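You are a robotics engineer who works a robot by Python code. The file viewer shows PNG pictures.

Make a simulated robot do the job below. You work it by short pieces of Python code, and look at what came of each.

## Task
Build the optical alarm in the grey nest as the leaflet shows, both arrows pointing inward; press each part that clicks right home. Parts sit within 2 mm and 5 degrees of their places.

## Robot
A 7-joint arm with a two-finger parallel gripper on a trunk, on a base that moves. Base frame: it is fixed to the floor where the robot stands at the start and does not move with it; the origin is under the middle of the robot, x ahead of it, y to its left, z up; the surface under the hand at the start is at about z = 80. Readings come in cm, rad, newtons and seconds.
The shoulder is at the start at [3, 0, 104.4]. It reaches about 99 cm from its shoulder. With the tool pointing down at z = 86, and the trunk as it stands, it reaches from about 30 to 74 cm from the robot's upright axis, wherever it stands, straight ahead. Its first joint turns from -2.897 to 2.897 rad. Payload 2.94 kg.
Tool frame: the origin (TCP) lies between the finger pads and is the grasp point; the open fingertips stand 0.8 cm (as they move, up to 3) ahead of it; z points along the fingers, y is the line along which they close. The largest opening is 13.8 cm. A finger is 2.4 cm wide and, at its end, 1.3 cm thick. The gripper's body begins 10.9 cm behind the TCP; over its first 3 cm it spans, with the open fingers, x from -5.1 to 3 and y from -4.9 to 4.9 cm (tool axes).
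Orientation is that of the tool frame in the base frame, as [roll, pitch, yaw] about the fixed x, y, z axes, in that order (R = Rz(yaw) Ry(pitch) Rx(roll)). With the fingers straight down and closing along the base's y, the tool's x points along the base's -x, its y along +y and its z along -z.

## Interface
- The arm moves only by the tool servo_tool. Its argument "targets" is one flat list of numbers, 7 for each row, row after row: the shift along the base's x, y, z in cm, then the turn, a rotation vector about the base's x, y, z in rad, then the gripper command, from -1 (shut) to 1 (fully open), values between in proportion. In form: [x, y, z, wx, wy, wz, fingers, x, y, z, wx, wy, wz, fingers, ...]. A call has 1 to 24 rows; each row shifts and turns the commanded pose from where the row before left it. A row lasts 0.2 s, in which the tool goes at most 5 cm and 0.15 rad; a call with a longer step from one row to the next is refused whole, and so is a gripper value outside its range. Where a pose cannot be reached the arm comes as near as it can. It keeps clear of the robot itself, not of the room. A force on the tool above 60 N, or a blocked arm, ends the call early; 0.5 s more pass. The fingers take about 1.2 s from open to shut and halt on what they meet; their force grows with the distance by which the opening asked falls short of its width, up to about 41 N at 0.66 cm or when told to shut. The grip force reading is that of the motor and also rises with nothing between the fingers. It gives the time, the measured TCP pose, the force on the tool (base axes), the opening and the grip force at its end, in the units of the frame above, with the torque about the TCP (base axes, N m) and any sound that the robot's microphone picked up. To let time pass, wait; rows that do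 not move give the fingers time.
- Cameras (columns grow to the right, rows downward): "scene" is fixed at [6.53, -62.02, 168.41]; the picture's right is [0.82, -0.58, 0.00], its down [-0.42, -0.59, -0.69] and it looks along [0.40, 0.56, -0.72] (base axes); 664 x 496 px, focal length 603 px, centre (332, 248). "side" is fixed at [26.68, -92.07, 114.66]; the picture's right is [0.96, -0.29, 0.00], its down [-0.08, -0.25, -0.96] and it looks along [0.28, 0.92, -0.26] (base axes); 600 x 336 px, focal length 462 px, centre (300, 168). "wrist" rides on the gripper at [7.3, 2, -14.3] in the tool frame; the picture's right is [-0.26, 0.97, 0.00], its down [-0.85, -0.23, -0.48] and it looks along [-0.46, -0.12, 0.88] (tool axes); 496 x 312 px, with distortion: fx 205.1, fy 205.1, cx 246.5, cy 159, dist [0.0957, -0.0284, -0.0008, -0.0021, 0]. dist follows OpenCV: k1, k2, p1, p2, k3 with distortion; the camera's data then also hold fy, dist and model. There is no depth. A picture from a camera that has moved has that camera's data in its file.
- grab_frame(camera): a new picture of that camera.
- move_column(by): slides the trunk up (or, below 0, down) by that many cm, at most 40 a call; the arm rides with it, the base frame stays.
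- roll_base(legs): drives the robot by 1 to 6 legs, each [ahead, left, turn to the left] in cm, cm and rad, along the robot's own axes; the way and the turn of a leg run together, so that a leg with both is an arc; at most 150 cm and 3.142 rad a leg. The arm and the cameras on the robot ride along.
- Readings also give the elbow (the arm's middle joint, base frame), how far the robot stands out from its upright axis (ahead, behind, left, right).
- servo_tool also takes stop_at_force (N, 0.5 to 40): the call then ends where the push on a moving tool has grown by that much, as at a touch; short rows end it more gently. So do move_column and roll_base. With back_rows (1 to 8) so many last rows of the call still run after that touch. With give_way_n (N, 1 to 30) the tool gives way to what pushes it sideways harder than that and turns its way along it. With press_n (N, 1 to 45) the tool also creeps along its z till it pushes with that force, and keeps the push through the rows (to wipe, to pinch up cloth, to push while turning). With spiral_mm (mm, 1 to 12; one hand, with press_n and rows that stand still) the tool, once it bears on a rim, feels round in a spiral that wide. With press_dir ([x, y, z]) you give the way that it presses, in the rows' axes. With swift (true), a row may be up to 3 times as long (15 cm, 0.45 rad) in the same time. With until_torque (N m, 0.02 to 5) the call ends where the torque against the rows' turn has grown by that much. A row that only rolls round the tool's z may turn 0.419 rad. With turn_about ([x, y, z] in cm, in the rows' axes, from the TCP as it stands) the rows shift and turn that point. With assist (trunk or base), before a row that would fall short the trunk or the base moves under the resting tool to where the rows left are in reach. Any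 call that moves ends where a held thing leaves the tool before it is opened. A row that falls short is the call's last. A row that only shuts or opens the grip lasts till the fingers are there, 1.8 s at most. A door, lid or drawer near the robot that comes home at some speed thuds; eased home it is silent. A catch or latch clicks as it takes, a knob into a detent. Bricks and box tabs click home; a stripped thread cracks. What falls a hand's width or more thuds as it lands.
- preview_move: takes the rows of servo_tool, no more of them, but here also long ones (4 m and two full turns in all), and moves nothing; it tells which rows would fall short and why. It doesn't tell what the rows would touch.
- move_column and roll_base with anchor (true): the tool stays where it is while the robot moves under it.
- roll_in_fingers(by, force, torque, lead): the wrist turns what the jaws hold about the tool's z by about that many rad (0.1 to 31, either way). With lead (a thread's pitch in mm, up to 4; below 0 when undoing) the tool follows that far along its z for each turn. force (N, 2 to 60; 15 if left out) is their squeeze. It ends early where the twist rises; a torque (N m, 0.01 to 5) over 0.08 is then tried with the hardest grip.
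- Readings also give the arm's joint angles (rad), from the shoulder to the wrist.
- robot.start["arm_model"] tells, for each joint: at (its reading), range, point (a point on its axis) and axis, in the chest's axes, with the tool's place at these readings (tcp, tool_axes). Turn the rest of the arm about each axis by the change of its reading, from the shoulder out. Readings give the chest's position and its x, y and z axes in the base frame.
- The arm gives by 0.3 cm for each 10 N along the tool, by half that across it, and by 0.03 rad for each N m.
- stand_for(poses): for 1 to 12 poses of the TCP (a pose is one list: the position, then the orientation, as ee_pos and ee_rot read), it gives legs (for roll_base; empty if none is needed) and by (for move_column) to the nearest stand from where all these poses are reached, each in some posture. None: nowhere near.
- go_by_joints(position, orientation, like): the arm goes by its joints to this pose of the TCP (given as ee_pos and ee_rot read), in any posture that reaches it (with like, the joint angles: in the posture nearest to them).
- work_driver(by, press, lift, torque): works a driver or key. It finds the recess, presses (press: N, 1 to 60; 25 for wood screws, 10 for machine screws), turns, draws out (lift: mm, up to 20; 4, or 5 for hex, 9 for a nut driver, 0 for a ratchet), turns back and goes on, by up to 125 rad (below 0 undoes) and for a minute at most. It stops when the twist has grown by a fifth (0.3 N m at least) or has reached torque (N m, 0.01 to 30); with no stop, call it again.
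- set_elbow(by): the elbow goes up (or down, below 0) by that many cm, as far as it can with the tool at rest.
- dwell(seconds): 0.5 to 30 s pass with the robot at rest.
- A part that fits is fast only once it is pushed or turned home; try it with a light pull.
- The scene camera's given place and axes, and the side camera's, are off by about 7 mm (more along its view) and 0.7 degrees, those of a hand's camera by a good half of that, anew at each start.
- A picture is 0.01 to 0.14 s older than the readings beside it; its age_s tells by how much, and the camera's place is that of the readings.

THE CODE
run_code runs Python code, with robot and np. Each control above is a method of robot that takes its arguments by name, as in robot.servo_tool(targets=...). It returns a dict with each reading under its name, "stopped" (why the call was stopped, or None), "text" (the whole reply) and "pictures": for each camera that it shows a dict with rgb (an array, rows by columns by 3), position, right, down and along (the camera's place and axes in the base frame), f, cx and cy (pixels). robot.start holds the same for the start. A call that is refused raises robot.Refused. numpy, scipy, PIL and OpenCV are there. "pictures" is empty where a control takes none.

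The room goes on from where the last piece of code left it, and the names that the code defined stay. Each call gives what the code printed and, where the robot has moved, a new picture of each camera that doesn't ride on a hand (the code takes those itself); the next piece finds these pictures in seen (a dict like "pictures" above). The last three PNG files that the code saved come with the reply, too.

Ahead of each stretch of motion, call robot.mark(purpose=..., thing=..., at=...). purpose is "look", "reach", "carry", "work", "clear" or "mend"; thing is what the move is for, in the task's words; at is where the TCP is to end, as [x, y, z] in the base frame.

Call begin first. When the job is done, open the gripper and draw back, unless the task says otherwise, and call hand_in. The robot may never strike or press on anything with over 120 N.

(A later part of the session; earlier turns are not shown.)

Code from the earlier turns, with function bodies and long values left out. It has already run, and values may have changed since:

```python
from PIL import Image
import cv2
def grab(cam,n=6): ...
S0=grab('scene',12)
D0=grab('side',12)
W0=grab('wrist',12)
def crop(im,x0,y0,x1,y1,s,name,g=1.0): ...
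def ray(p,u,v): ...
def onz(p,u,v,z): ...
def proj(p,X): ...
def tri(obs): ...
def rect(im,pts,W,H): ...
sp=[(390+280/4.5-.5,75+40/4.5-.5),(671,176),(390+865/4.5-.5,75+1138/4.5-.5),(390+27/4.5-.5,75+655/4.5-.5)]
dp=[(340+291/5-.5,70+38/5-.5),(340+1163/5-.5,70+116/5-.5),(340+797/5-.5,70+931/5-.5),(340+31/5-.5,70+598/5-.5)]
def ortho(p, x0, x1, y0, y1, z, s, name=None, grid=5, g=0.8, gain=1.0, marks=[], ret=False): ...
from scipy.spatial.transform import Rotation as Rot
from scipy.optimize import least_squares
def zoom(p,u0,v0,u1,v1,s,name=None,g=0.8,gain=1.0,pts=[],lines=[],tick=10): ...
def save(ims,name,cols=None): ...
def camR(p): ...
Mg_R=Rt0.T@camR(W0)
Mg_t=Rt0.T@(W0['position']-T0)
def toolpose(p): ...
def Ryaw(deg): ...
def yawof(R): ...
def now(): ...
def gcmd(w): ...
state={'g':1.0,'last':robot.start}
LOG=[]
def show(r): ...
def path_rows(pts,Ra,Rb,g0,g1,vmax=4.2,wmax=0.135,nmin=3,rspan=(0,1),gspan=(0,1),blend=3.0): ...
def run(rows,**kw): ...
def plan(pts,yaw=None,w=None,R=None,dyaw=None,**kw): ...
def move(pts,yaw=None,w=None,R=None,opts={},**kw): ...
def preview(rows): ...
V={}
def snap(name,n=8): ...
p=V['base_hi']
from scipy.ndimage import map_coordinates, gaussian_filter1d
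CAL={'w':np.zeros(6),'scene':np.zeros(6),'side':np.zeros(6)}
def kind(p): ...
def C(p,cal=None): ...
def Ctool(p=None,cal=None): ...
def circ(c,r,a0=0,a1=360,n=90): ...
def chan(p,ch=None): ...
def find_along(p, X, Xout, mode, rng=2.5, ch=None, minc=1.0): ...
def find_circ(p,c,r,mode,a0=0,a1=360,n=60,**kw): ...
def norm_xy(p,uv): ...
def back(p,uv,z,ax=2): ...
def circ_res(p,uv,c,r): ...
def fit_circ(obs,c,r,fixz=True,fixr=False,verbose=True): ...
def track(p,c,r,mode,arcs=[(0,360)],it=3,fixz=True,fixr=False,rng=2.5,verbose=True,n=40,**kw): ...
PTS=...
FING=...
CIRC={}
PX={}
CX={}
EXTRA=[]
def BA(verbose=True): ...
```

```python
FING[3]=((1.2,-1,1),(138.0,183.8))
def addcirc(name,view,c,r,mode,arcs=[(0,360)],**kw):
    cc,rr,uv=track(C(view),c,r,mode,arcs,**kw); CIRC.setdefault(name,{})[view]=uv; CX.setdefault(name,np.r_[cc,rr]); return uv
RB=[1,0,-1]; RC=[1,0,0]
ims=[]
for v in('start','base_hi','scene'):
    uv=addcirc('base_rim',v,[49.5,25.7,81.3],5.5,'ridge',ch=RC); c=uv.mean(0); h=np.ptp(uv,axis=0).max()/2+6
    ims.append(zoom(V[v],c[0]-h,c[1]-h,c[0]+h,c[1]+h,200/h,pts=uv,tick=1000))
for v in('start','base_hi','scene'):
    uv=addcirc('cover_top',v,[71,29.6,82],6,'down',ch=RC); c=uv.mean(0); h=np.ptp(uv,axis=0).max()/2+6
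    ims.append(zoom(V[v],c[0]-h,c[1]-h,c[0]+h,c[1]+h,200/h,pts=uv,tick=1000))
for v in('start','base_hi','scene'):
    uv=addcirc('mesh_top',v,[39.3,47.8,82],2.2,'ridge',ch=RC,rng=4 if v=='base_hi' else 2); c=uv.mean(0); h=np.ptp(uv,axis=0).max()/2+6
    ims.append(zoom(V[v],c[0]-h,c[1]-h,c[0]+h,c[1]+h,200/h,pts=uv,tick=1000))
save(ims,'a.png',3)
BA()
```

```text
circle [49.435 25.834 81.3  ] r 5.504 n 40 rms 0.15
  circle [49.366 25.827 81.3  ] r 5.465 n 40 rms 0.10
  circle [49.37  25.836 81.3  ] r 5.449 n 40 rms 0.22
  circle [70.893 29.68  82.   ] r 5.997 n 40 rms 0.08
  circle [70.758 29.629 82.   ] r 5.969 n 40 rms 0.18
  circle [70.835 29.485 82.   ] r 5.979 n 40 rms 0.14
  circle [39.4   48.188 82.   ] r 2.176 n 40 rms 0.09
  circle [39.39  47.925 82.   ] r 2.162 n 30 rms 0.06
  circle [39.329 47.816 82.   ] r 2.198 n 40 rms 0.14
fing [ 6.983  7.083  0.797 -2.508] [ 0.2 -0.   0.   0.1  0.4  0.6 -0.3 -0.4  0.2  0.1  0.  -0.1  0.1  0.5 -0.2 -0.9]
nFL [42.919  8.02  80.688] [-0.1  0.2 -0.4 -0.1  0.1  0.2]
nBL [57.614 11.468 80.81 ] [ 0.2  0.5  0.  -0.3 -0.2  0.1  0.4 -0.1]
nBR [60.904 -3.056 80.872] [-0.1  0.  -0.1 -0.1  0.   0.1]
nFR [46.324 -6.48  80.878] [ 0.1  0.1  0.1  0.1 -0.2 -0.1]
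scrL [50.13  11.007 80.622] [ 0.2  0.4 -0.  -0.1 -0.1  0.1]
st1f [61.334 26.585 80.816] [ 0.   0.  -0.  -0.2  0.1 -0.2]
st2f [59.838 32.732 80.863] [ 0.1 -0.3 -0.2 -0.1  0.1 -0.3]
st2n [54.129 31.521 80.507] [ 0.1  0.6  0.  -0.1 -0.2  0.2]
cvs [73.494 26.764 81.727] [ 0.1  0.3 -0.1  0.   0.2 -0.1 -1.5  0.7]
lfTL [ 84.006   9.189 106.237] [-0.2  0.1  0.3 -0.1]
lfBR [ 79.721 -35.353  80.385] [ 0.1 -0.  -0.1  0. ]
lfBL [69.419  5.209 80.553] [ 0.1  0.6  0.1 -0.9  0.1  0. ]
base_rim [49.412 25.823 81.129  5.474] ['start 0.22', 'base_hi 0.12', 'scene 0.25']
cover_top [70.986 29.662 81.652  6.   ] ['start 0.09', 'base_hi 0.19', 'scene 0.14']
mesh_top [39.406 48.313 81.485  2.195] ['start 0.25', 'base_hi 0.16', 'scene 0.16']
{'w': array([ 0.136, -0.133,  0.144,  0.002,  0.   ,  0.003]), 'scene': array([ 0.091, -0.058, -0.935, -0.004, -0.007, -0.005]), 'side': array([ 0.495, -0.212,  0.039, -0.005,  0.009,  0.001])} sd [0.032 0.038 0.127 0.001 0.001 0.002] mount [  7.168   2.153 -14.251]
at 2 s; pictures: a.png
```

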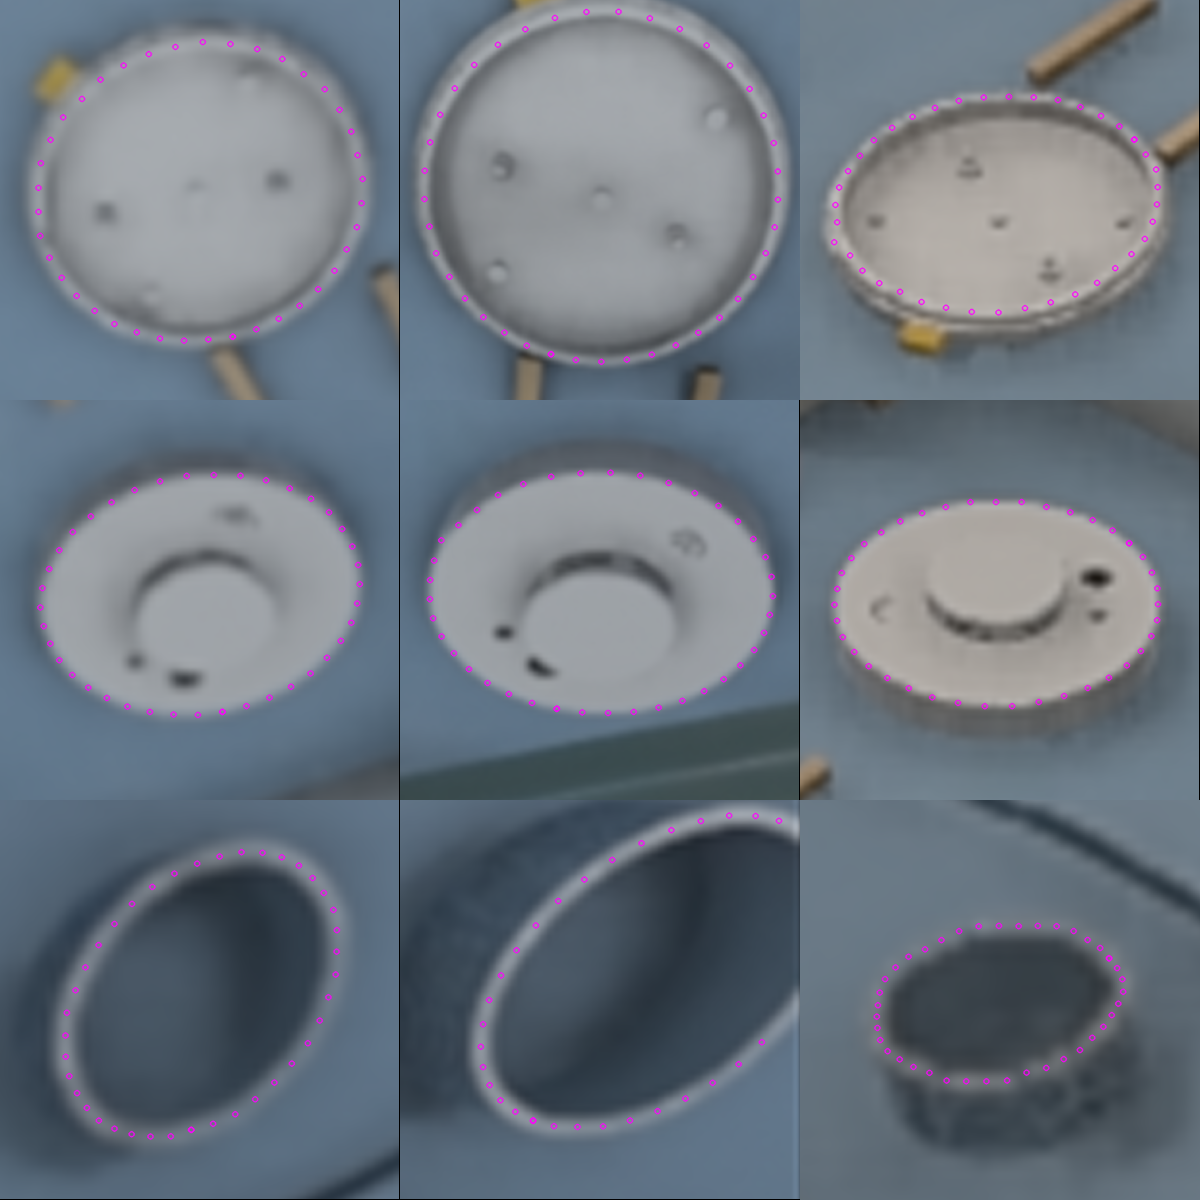

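```python
r=move([49.41,25.82,84.0],yaw=34,w=12.7)
p=snap('base_lo'); zoom(p,0,0,496,312,3,'a.png',tick=20)
save([zoom(p,130,145,200,215,9,g=0.6),zoom(p,305,100,375,170,9,g=0.6)],'b.png',2)
zoom(p,170,70,325,225,8,'c.png')
```

```text
clock: 3.3 | ee_pos: [49.46, 25.63, 84.08] | ee_rot: [-3.139, 0.0, -2.55] | ft_force: [-0.7, 0.7, -0.5] | wrist_torque: [0.02, -0.02, 0.0] | opening: 12.84 | grip_force: 0.0 | joints allow a turn about the tool's z of: [3.84, -3.665] | robot x, y, heading: [0.15, 0.14, 0.001]
  tool [49.547 25.799 83.844] yaw,tilt [33.855 -0.094 -0.155]
at 3 s; pictures: scene, side, a.png, b.png, c.png
```

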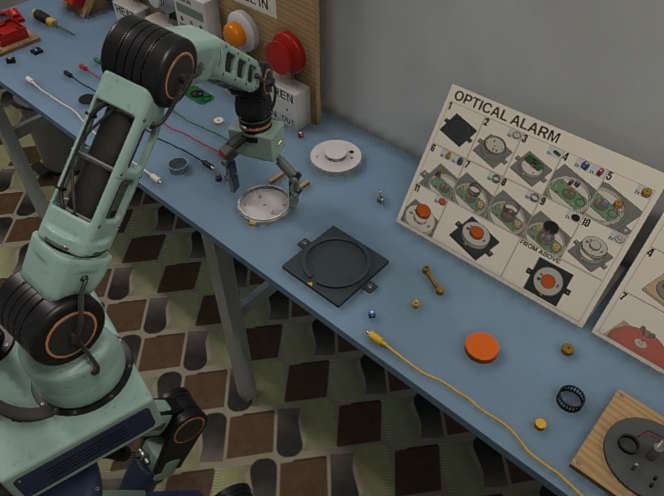

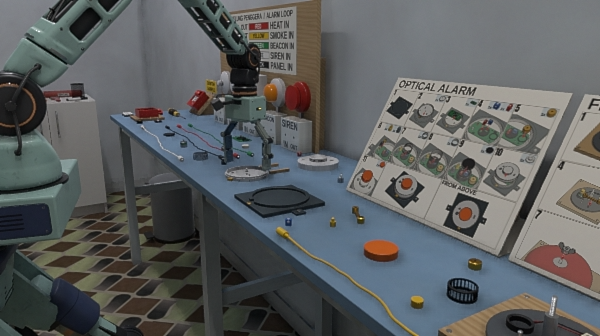

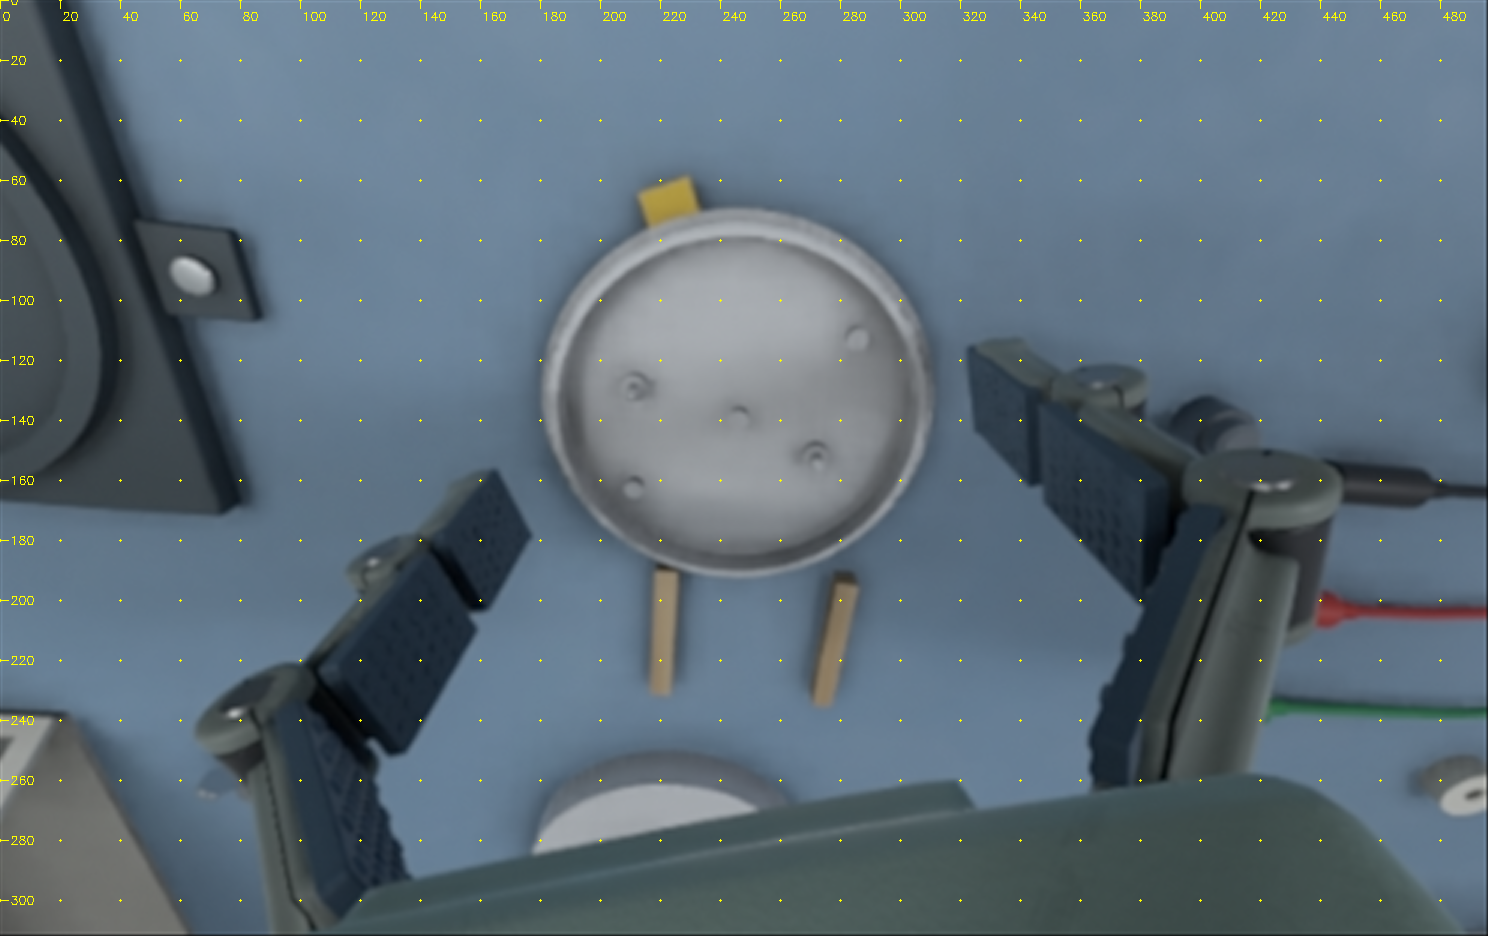

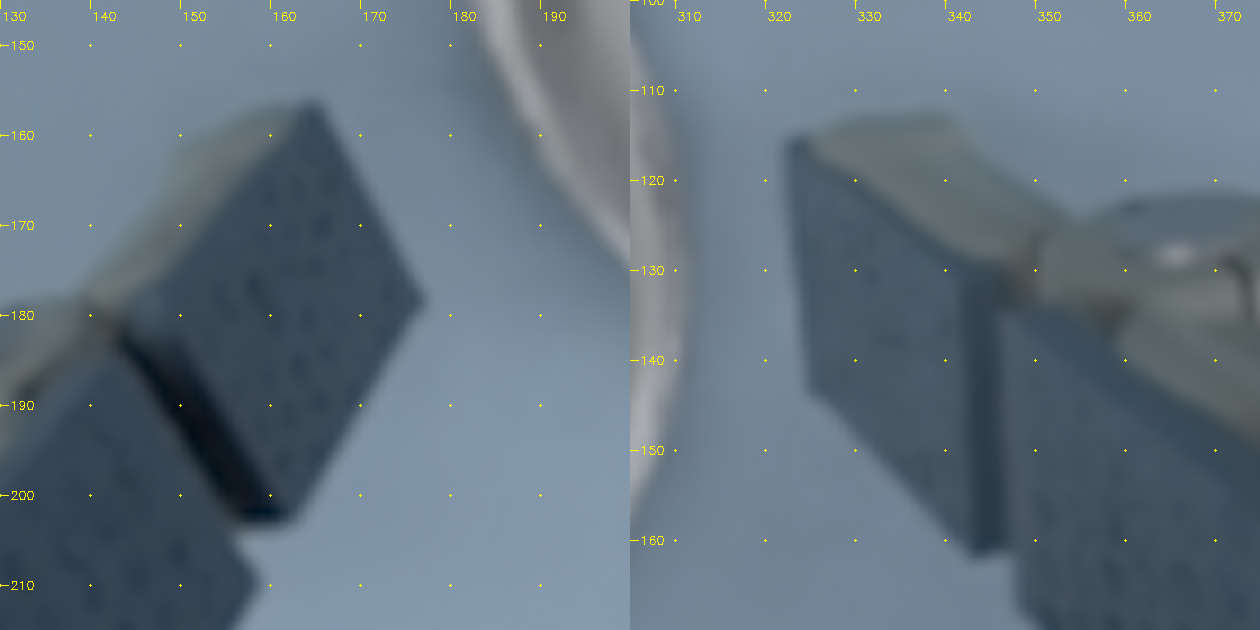

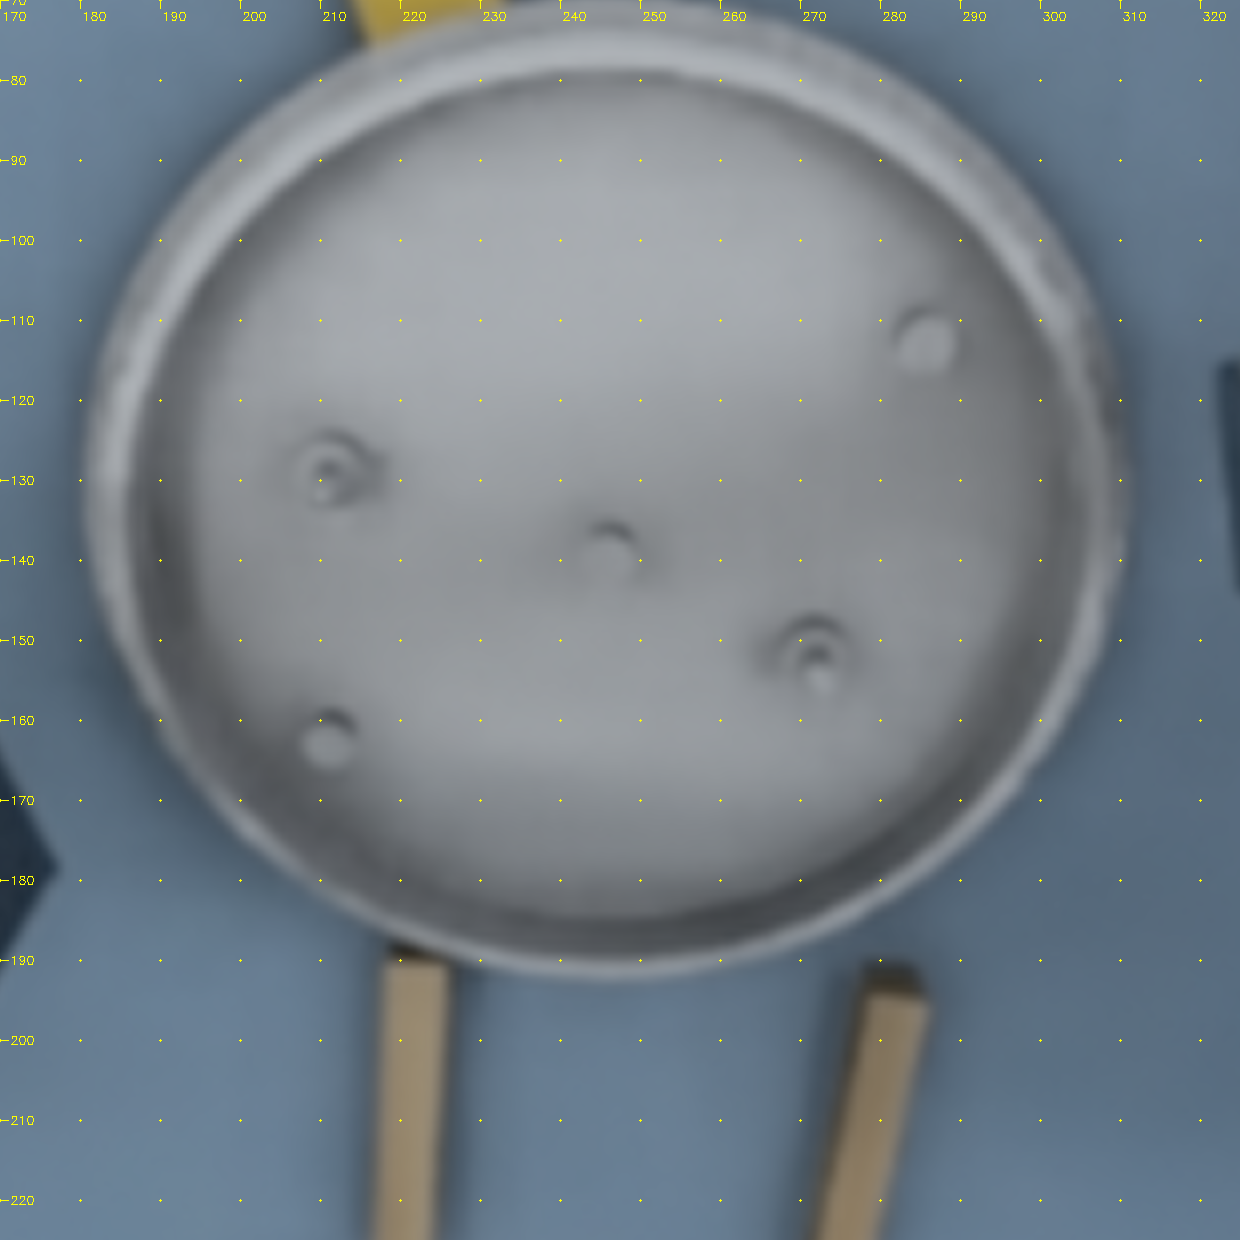

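```python
for i in range(3):
    T,R=now(); print(T,yawof(R))
print(toolpose(V['base_lo'])[0],toolpose(V['base_hi'])[0])
def fk(rd):
    m=robot.start['arm_model']; q=np.array(rd['joint angles'])-m['at']
    R=np.eye(3);t=np.zeros(3)
    for a,pt,d in zip(m['axis'],m['point'],q):
        a=np.array(a)/np.linalg.norm(a); Ri=Rot.from_rotvec(a*d).as_matrix(); ti=np.array(pt)-Ri@pt
        t=t+R@ti; R=R@Ri
    Rc=np.array(rd['chest axes']).T
    return np.array(rd['chest position'])+Rc@(t+R@m['tcp']), yawof(Rc@R@np.array(m['tool_axes']).T)
for rd in [robot.start]+LOG: print(fk(rd),rd['ee_pos'],rd['chest position'])
p=V['base_lo']
save([zoom(p,30,65,100,180,8,g=0.7),zoom(p,200,180,300,245,8),],'a.png')
```

```text
[49.547 25.799 83.844] [33.855 -0.094 -0.155]
[49.547 25.799 83.844] [33.855 -0.094 -0.155]
[49.547 25.799 83.844] [33.855 -0.094 -0.155]
[49.547 25.799 83.844] [49.414 25.508 91.027]
(array([ 38.599,  24.203, 107.86 ]), array([ 0.122, -0.05 , -0.014])) [38.51, 24.2, 107.81] [0.08, -0.02, 104.39]
(array([49.591, 25.489, 91.126]), array([33.871, -0.109,  0.027])) [49.44, 25.43, 91.09] [0.07, -0.03, 104.39]
(array([49.512, 25.787, 84.029]), array([33.809, -0.079, -0.133])) [49.46, 25.63, 84.08] [0.08, -0.02, 104.39]
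at 3 s; pictures: a.png
```

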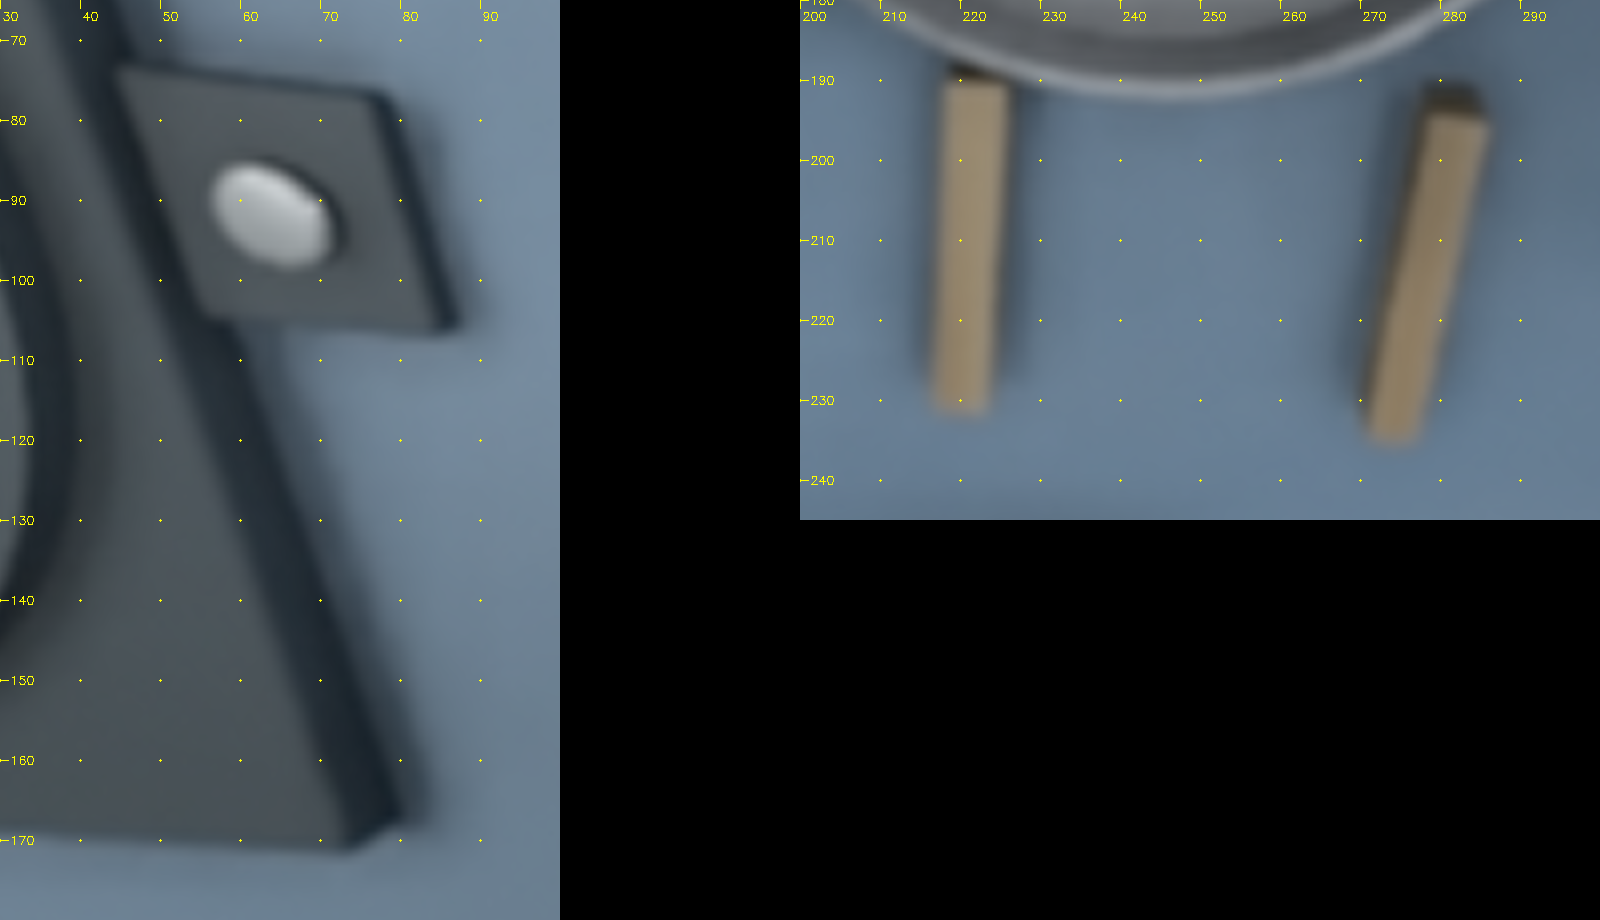

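```python
def fkR(rd):
    m=robot.start['arm_model']; q=np.array(rd['joint angles'])-m['at']
    R=np.eye(3);t=np.zeros(3)
    for a,pt,d in zip(m['axis'],m['point'],q):
        a=np.array(a)/np.linalg.norm(a); Ri=Rot.from_rotvec(a*d).as_matrix(); ti=np.array(pt)-Ri@pt
        t=t+R@ti; R=R@Ri
    Rc=Rot.from_matrix(np.array(rd['chest axes']).T).as_matrix()
    return np.array(rd['chest position'])+Rc@(t+R@m['tcp']), Rc@R@np.array(m['tool_axes']).T
def meanpose(p,rd):
    a=toolpose(p); b=fkR(rd); c=(np.array(rd['ee_pos']),Rot.from_euler('xyz',rd['ee_rot']).as_matrix())
    return (a[0]+b[0]+c[0])/3, Rot.from_matrix([a[1],b[1],c[1]]).mean().as_matrix()
for k in('start','base_hi','base_lo'):
    V[k]['TR']=meanpose(V[k],V[k]['rd']); V[k]['name']=k
DP={}
def pose(p,cal=None):
    if isinstance(p,str): p=V[p]
    d=(cal or {}).get('dp',DP).get(p['name'],DP.get(p['name'],np.zeros(6))); T,R=p['TR']
    return T+d[:3],Rot.from_rotvec(d[3:]).as_matrix()@R
def C(p,cal=None):
    if isinstance(p,str): p=V[p]
    p=p.get('raw',p); k=kind(p); c=(cal or CAL)[k]
    if k=='w':
        T,Rt=pose(p,cal); R=Rt@Mg_R; o=T+Rt@Mg_t
    else:
        if '_R' not in p: p['_R']=camR(p)
        R=p['_R']; o=np.array(p['position'])
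    R2=R@Rot.from_rotvec(c[3:]).as_matrix()
    q=dict(p); q['raw']=p; q['position']=o+R@c[:3]; q['right'],q['down'],q['along']=R2.T
    return q
def snap(name,n=8):
    p=grab('wrist',n); p['rd']={k:v for k,v in state['last'].items() if k not in('pictures','text')}; p['name']=name
    p['TR']=meanpose(p,p['rd']); V[name]=p; DP.pop(name,None); p['cmd']=(state['cT'].copy(),state['cR'].copy()); return p
def now():
    return meanpose(robot.grab_frame(camera='wrist')['pictures']['wrist'],state['last'])
PTS['nBL']['base_lo']=(73.3,171.5); PTS['scrL']['base_lo']=(63.9,91.9)
PTS['st1f']['base_lo']=(220.0,231.6); PTS['st2f']['base_lo']=(273.9,235.4); PTS['st2n']['base_lo']=(282.4,194.4)
PTS['st1n']={'base_lo':(222.1,190.3),'base_hi':(228.8,158.6),'start':(269.5,163.3)}
PTS['earA']={'base_lo':(75.5,77.2),'base_hi':(125.0,69.6)}
PTS['earB']={'base_lo':(84.7,106.9),'base_hi':(129.3,92.2)}
PTS['nBLb']={'base_lo':(80.3,167.0),'base_hi':(121.2,140.3)}
del PTS['cvs']['side']
addcirc('base_rim','base_lo',CX['base_rim'][:3],5.47,'ridge',ch=RC)
SAMEZ=[['nFL','nBL','nBR','nFR'],['st1f','st2f','st1n','st2n'],['earA','earB'],['cvs','cover_top']]
SAMEXY=[['nBL','nBLb']]
FP=np.array([7,7.05,0.8,-2.5])
def BA(verbose=True):
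    global FP
    pn=list(PTS); cn=list(CIRC)
    vn=sorted({v for d in list(PTS.values())+list(CIRC.values()) for v in d if kind(V[v])=='w'})
    x0=np.r_[CAL['w'],CAL['scene'],CAL['side'],FP]
    for k in pn: x0=np.r_[x0,PX[k] if k in PX else tri([(C(v),*uv) for v,uv in PTS[k].items()])[0]]
    for k in cn: x0=np.r_[x0,CX[k]]
    ov=len(x0)
    for v in vn: x0=np.r_[x0,DP.get(v,np.zeros(6))]
    def f(x,rep=False):
        cal={'w':x[:6],'scene':x[6:12],'side':x[12:18],'dp':{v:x[ov+6*i:ov+6*i+6] for i,v in enumerate(vn)}}; cams={}
        def cam(v):
            if v not in cams: cams[v]=C(v,cal)
            return cams[v]
        res=[x[:3]/0.3,x[3:6]/0.006,x[6:9]/0.8,x[9:12]/0.012,x[12:15]/0.8,x[15:18]/0.012,[(x[18]-6.95)/0.1,(x[19]-x[18])/0.1,(x[20]-0.8)/0.05]]
        for v in vn: res.append(cal['dp'][v]/V[v].get('sig',np.array([.05,.05,.05,.001,.001,.001])))
        ct=Ctool(None,cal); G={}
        e=np.array([proj(ct,np.array([a[0],a[1]*x[18+a[2]],x[20+a[2]]]))-uv for a,uv in FING]); res.append(e.ravel()/0.4)
        if rep: print('fing',x[18:22],e.ravel().round(1))
        for i,k in enumerate(pn):
            X=x[22+3*i:25+3*i]; e=np.array([proj(cam(v),X)-uv for v,uv in PTS[k].items()]); res.append(e.ravel()/0.3)
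            if rep: print(k,X,e.ravel().round(1))
            PX[k]=G[k]=X.copy()
        o=22+3*len(pn)
        for i,k in enumerate(cn):
            c=x[o+4*i:o+4*i+4]; CX[k]=G[k]=c.copy(); s=[]
            for v,uv in CIRC[k].items():
                e=circ_res(cam(v),uv,c[:3],c[3]); res.append(e/0.25*np.sqrt(min(1,10/len(e)))); s.append('%s %.2f'%(v,np.sqrt(np.mean(e**2))))
            if rep: print(k,c,s)
        for g in SAMEZ: res.append([(G[k][2]-G[g[0]][2])/0.01 for k in g[1:]])
        for g in SAMEXY: res.append(np.ravel([(G[k][:2]-G[g[0]][:2])/0.01 for k in g[1:]]))
        for ex in EXTRA: res.append(ex(cal,G))
        return np.concatenate(res)
    s=least_squares(f,x0,loss='soft_l1',f_scale=2,x_scale='jac',max_nfev=25,ftol=1e-5)
    f(s.x,verbose); x=s.x; CAL.update({'w':x[:6],'scene':x[6:12],'side':x[12:18]}); FP=x[18:22]
    for i,v in enumerate(vn):
        DP[v]=x[ov+6*i:ov+6*i+6]
        if verbose: print(v,DP[v][:3],DP[v][3:]*1000,pose(v)[0])
    sd=np.sqrt(np.diag(np.linalg.inv(s.jac.T@s.jac)))
    print(CAL,'sd',sd[:6],'mount',Ctool()['position'])
BA()
def fingers(L1,L2,R1,R2):
    ct=Ctool(); obs=[(1.2,0,L1),(-1.2,0,L2),(1.2,1,R1),(-1.2,1,R2)]
    f=lambda x: np.concatenate([proj(ct,np.array([a,x[b],x[2]]))-uv for a,b,uv in obs if uv is not None])
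    s=least_squares(f,[-3,3,2]); print('yL,yR,tip',s.x,'res',s.fun.round(1)); return s.x
fingers((165,155.7),(177.4,178.4),(322,115.3),(324.6,143.5))
print(back(Ctool(),[(165,155.7),(322,115.3)],1.2,0),back(Ctool(),[(177.4,178.4),(324.6,143.5)],-1.2,0))
```

```text
circle [49.524 25.897 81.129] r 5.476 n 40 rms 0.20
fing [ 7.019  7.124  0.8   -2.512] [ 0.1  0.  -0.1  0.   0.3  0.5 -0.2 -0.3  0.2  0.2 -0.1 -0.2  0.   0.4 -0.1 -0.7]
nFL [42.967  8.054 80.886] [-0.4  0.2 -0.2 -0.4 -0.  -0.1]
nBL [57.695 11.496 80.887] [-0.   0.4 -0.2 -0.  -0.2  0.1  0.2  0.2  0.4  0.1]
nBR [61.035 -3.009 80.886] [-0.1 -0.1 -0.  -0.2  0.1  0.3]
nFR [46.401 -6.426 80.886] [ 0.1 -0.2  0.2  0.  -0.1 -0. ]
scrL [50.177 11.065 80.705] [ 0.1  0.2  0.   0.1 -0.1  0.1 -0.  -0.1]
st1f [61.453 26.676 80.854] [ 0.  -0.   0.1 -0.1  0.2 -0.1 -0.1 -0. ]
st2f [60.005 32.907 80.855] [ 0.4 -0.3  0.1  0.1  0.2 -0.2 -0.3 -0.2]
st2n [54.073 31.515 80.853] [-0.1  0.7  0.  -0.1 -0.5 -0.2 -0.   0. ]
cvs [73.674 26.866 81.714] [ 0.   0.1  0.1 -0.2  0.2  0. ]
lfTL [ 84.088   9.02  106.492] [ 0. -0. -0.  0.]
lfBR [ 79.841 -35.463  80.335] [-0.  0.  0. -0.]
lfBL [69.547  5.229 80.553] [ 0.1  0.8 -0.1 -0.3  0.1  0.2]
st1n [55.567 25.307 80.854] [ 0.2 -0.1 -0.   0.1 -0.2  0.3]
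earA [48.833 11.741 80.392] [ 0.1 -0.  -0.1  0. ]
earB [51.084 12.271 80.392] [-0.   0.1  0.  -0.2]
nBLb [57.698 11.498 80.047] [-0.1  0.1 -0.  -0.6]
base_rim [49.452 25.885 81.251  5.474] ['start 0.23', 'base_hi 0.11', 'scene 0.24', 'base_lo 0.20']
cover_top [71.138 29.759 81.713  6.026] ['start 0.09', 'base_hi 0.17', 'scene 0.14']
mesh_top [39.416 48.296 81.768  2.193] ['start 0.11', 'base_hi 0.08', 'scene 0.17']
base_hi [-0.005  0.053  0.009] [ 0.572  0.731 -0.832] [49.476 25.529 91.09 ]
base_lo [-0.024 -0.007 -0.002] [0.043 0.062 0.494] [49.482 25.732 83.983]
start [ 0.03  -0.039 -0.01 ] [-0.731 -0.247  0.1  ] [ 38.593  24.152 107.816]
{'w': array([ 0.072, -0.17 ,  0.056, -0.   ,  0.004,  0.003]), 'scene': array([ 0.173, -0.236, -1.341, -0.004, -0.007, -0.003]), 'side': array([ 0.183,  0.22 , -0.287,  0.001,  0.013,  0.001])} sd [0.04  0.043 0.129 0.002 0.002 0.001] mount [  7.256   2.111 -14.311]
yL,yR,tip [-6.562  6.537  1.272] res [ 0.2  0.  -0.1  0.2 -0.   0.2 -0.  -0.3]
[[ 1.2   -6.584  1.292]
 [ 1.2    6.55   1.306]] [[-1.2   -6.561  1.303]
 [-1.2    6.518  1.214]]
at 3 s; pictures: none, as the robot has not moved
```

```python
p=C('base_lo'); cb=CX['base_rim'][:3].copy()
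def polar(p,c,z,r0,r1,name=None,s=150,g=0.9,gain=1.2):
    a=np.radians(np.arange(0,360,0.25)); rr=r1-np.arange(int((r1-r0)*s))/s
    X=np.stack([c[0]+rr[:,None]*np.cos(a),c[1]+rr[:,None]*np.sin(a),np.full((len(rr),len(a)),z)],-1)
    uv=proj(p,X).astype(np.float32); im=cv2.remap(p['f32'].astype(np.float32),uv[...,0],uv[...,1],cv2.INTER_CUBIC)
    im=(255*(np.clip(im*gain,0,255)/255)**g).astype(np.uint8).copy()
    for r in np.arange(np.ceil(r0*5)/5,r1,0.2):
        y=int((r1-r)*s)
        for x in range(0,1440,60): cv2.line(im,(x,y),(x+4,y),(255,255,0),1)
        cv2.putText(im,'%.1f'%r,(8,y+4),0,0.4,(255,255,0),1)
    for d in range(0,360,15): cv2.putText(im,str(d),(d*4,12),0,0.4,(255,0,0),1)
    if name: Image.fromarray(im).save(name)
    else: return im
nc=np.mean([PX[k] for k in('nFL','nBL','nBR','nFR')],0); print(nc)
d=(PX['nBL']-PX['nFL']+PX['nBR']-PX['nFR']); e=(PX['nFL']-PX['nFR']+PX['nBL']-PX['nBR'])
print(np.degrees(np.arctan2(d[1],d[0])),np.degrees(np.arctan2(e[1],e[0]))-90,np.linalg.norm(d)/2,np.linalg.norm(e)/2)
save([polar(p,cb,81.25,4.5,7.2),polar(p,cb,80.6,4.5,7.2)],'a.png',1)
save([polar(C('scene'),nc,81.4,4.8,7.4,gain=2),polar(C('base_hi'),nc,81.4,4.8,7.4,gain=2),polar(C('start'),nc,81.4,4.8,7.4,gain=2)],'b.png',1)
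sd=C('side'); sc=C('scene')
Ls=lambda q:[proj(q,circ([cb[0],cb[1],z],r)) for z,r in((81.25,5.6),(80.6,5.85),(80.03,5.85))]
save([zoom(sd,218,158,275,186,20,lines=Ls(sd)),zoom(sc,232,180,296,230,16,lines=Ls(sc))],'c.png',1)
```

```text
[52.025  2.529 80.886]
13.148452427667788 13.153886018148995 15.0760852070056 14.883279756248353
at 3 s; pictures: a.png, b.png, c.png
```

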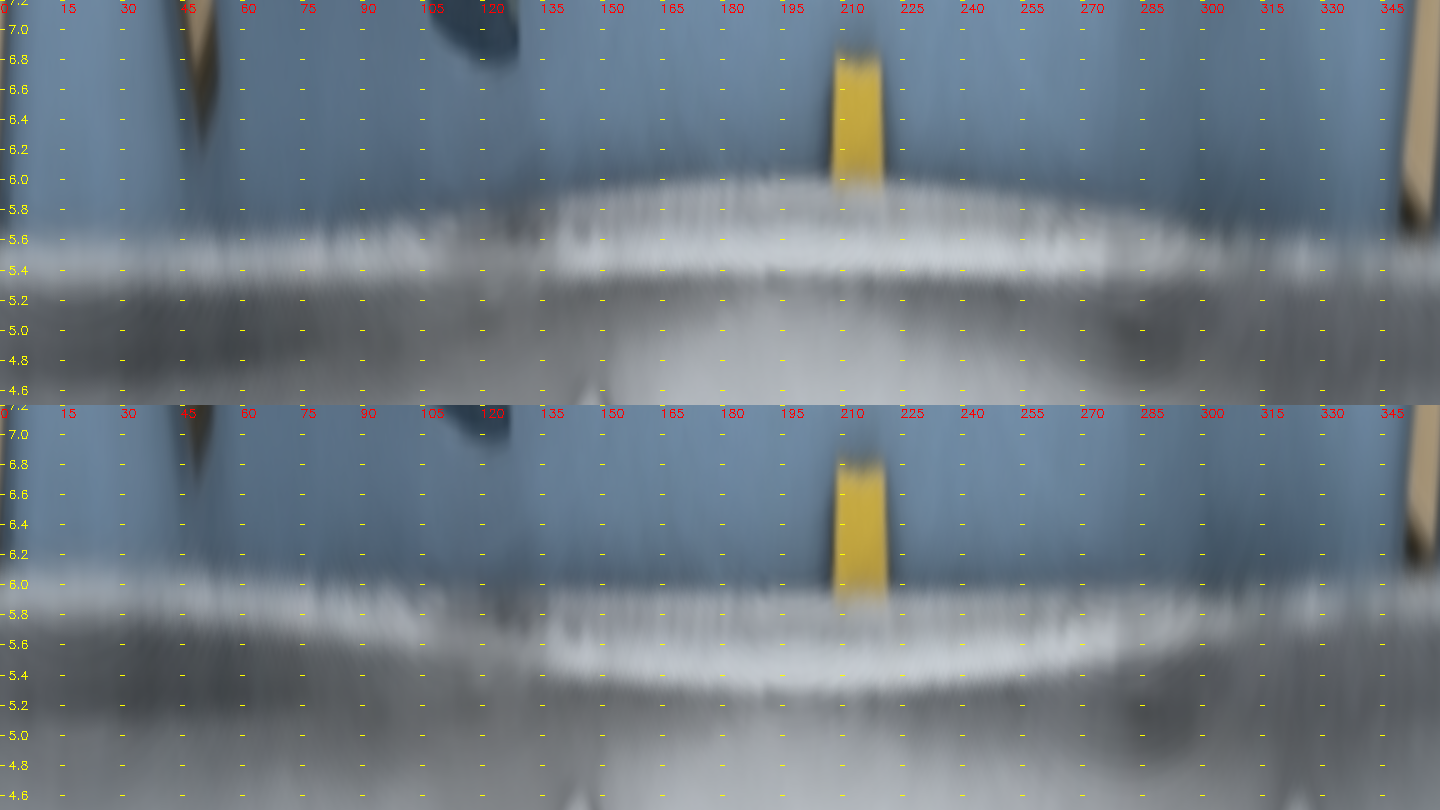

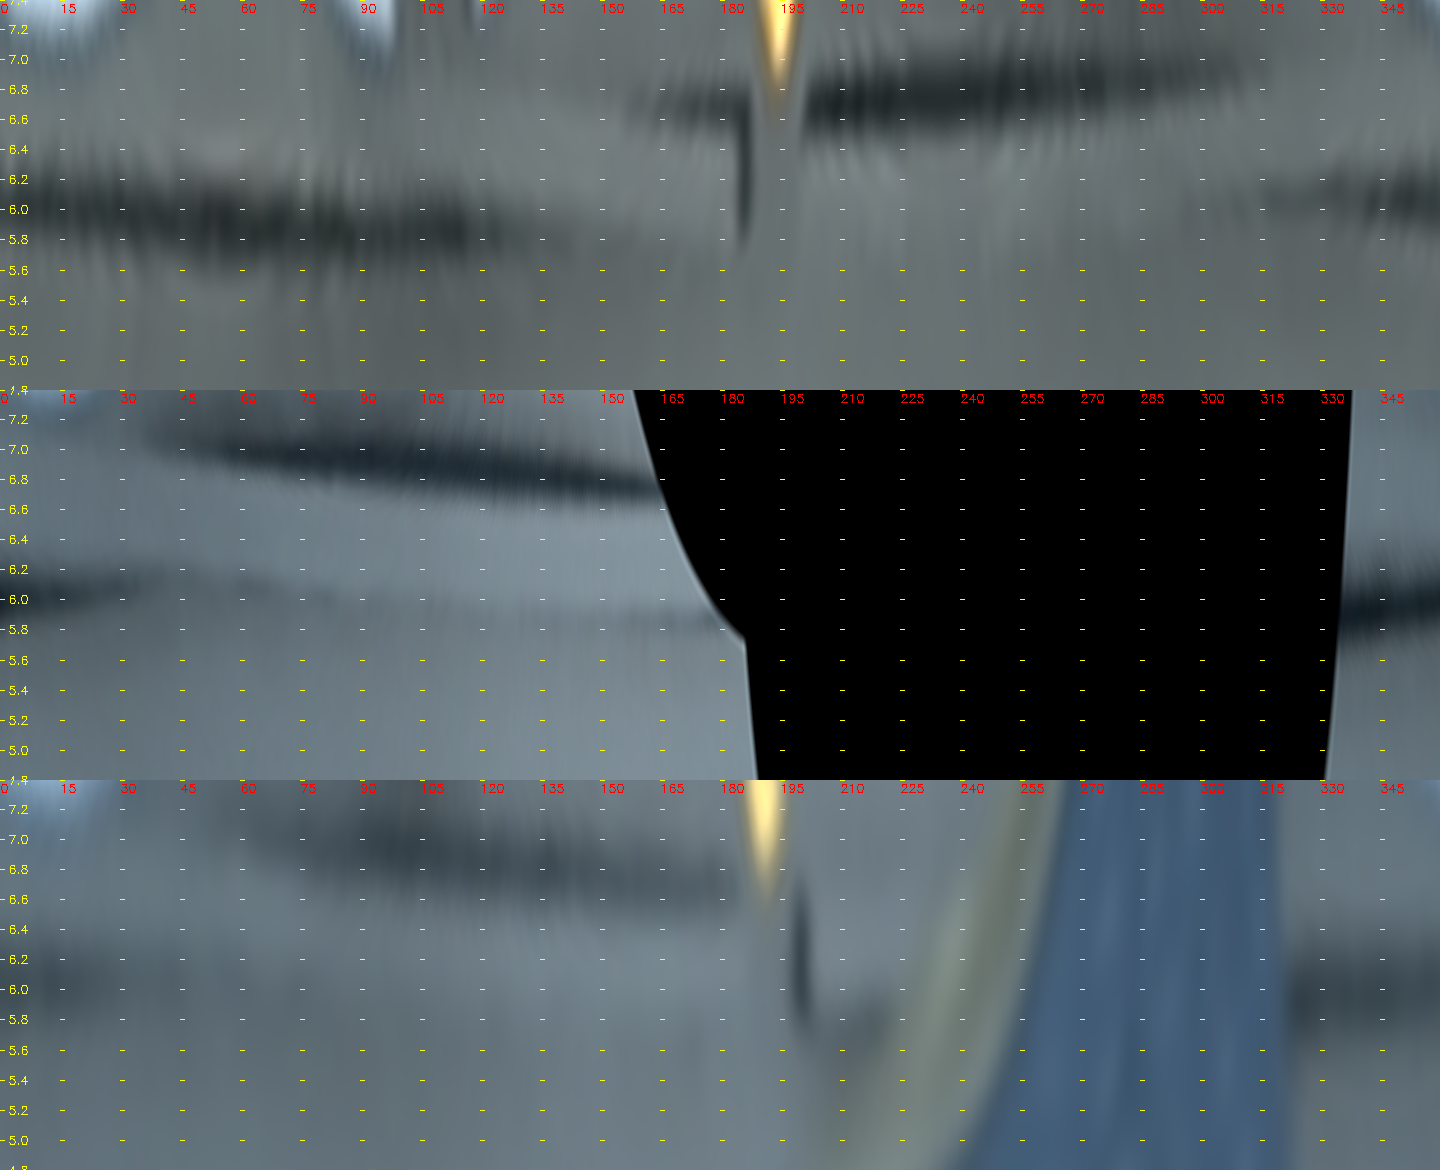

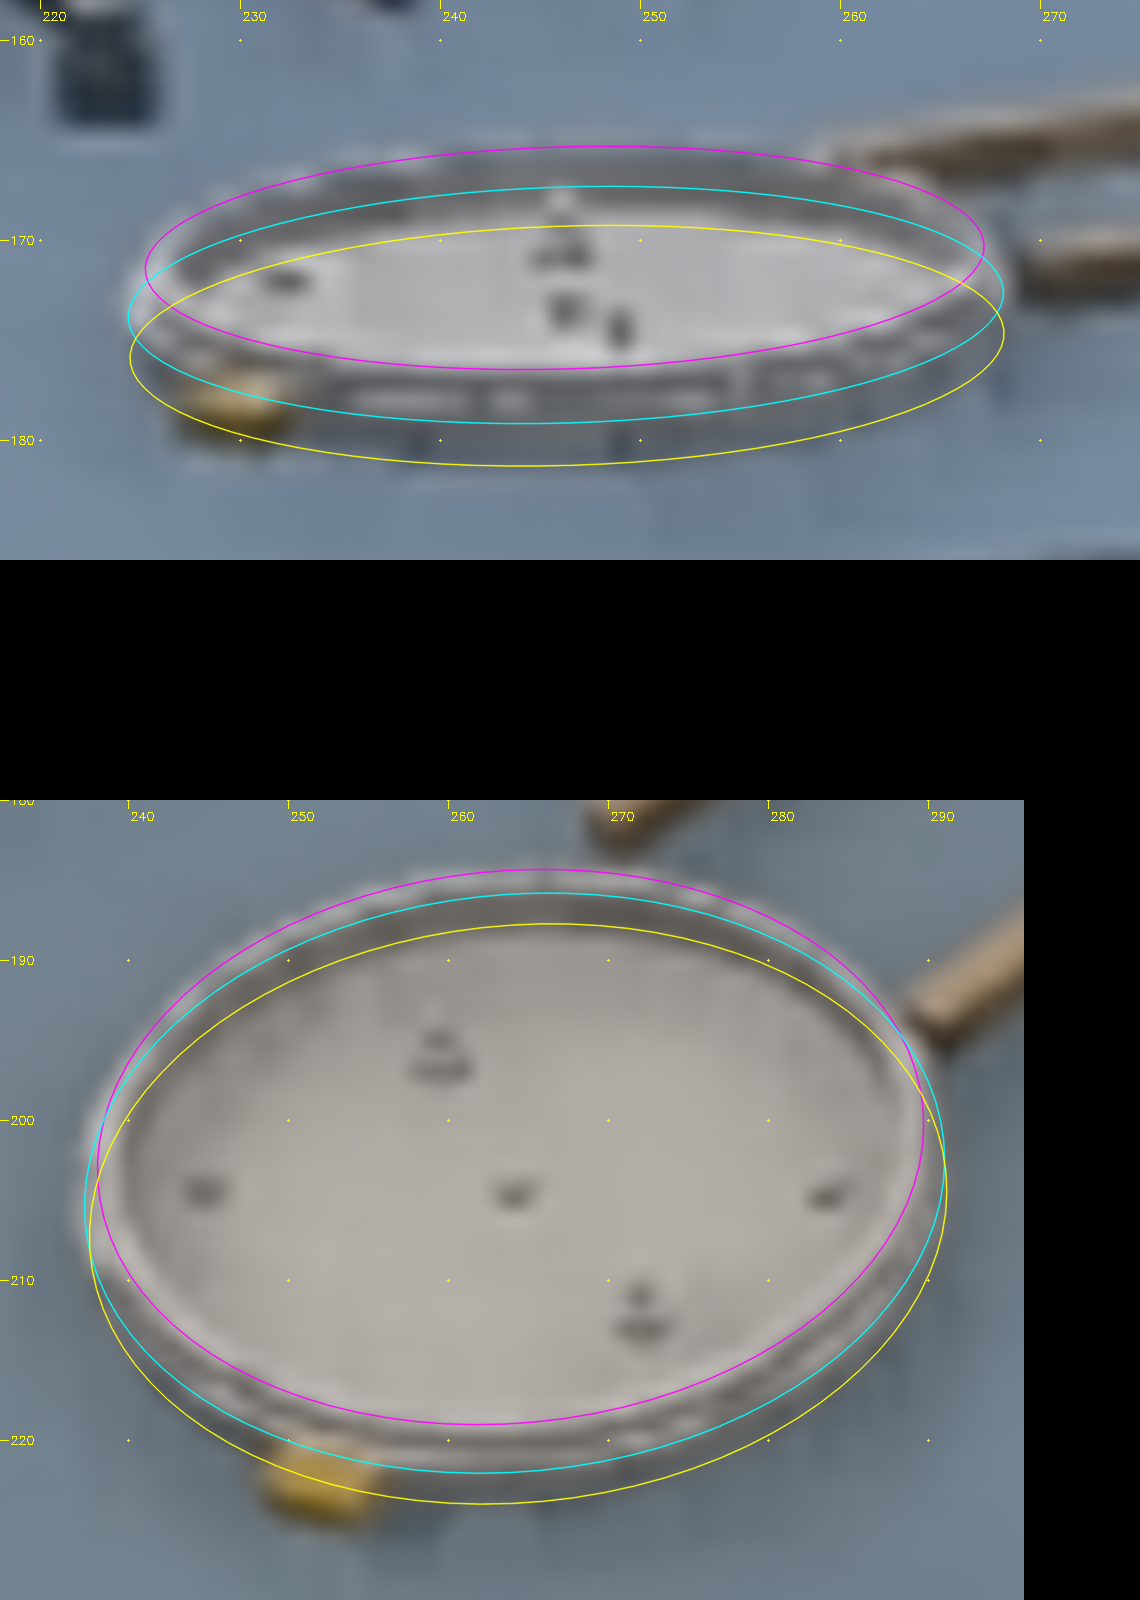

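```python
state['cT']=np.array([49.509,25.864,83.979]); state['cR']=Ryaw(34.06)
def run(rows,**kw):
    rows=np.array(rows,float).reshape(-1,7)
    for i in range(0,len(rows),24):
        ch=rows[i:i+24]
        r=robot.servo_tool(targets=[round(float(x),5) for x in ch.ravel()],**kw)
        state['g']=float(ch[-1,6]); show(r)
        for q in ch:
            state['cT']=state['cT']+q[:3]; state['cR']=Rot.from_rotvec(q[3:6]).as_matrix()@state['cR']
        if r['stopped']: print('STOPPED',r['stopped']); break
    T,Rn=now(); print('  tool',T,'yaw,tilt',yawof(Rn),'| cmd',state['cT'],yawof(state['cR']))
    if r['stopped'] or 'press_n' in kw or 'give_way_n' in kw: state['cT'],state['cR']=T,Rn
    return r
def plan(pts,yaw=None,w=None,R=None,frm=None,**kw):
    T,Rn=frm if frm is not None else (state['cT'],state['cR'])
    if np.ndim(pts[0])==0: pts=[pts]
    Rb=R if R is not None else (Rn if yaw is None else Ryaw(yaw))
    g1=state['g'] if w is None else gcmd(w)
    return path_rows([T]+list(pts),Rn,Rb,state['g'],g1,**kw)
def move(pts,yaw=None,w=None,R=None,opts={},**kw):
    return run(plan(pts,yaw,w,R,**kw),**opts)
def grow(w): return [[0,0,0,0,0,0,gcmd(w)]]
robot.mark(purpose='reach',thing='white base of the alarm',at=[49.45,25.88,82.8])
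rows=plan([49.452,25.885,82.8],yaw=35,frm=pose('base_lo'))
r=run(np.r_[rows,grow(10.4)])
p=snap('base_grip'); zoom(p,130,50,360,230,6,'a.png')
```

```text
clock: 5.4 | ee_pos: [49.41, 26.06, 82.81] | ee_rot: [3.134, -0.002, -2.528] | ft_force: [-0.2, -0.1, 0.2] | wrist_torque: [0.0, 0.0, 0.0] | opening: 11.19 | grip_force: 39.5 | joints allow a turn about the tool's z of: [3.84, -3.665] | robot x, y, heading: [0.15, 0.14, 0.001]
  tool [49.461 26.033 82.769] yaw,tilt [35.189  0.372  0.248] | cmd [49.479 26.017 82.796] [35.178  0.084  0.133]
at 5 s; pictures: scene, side, a.png
```

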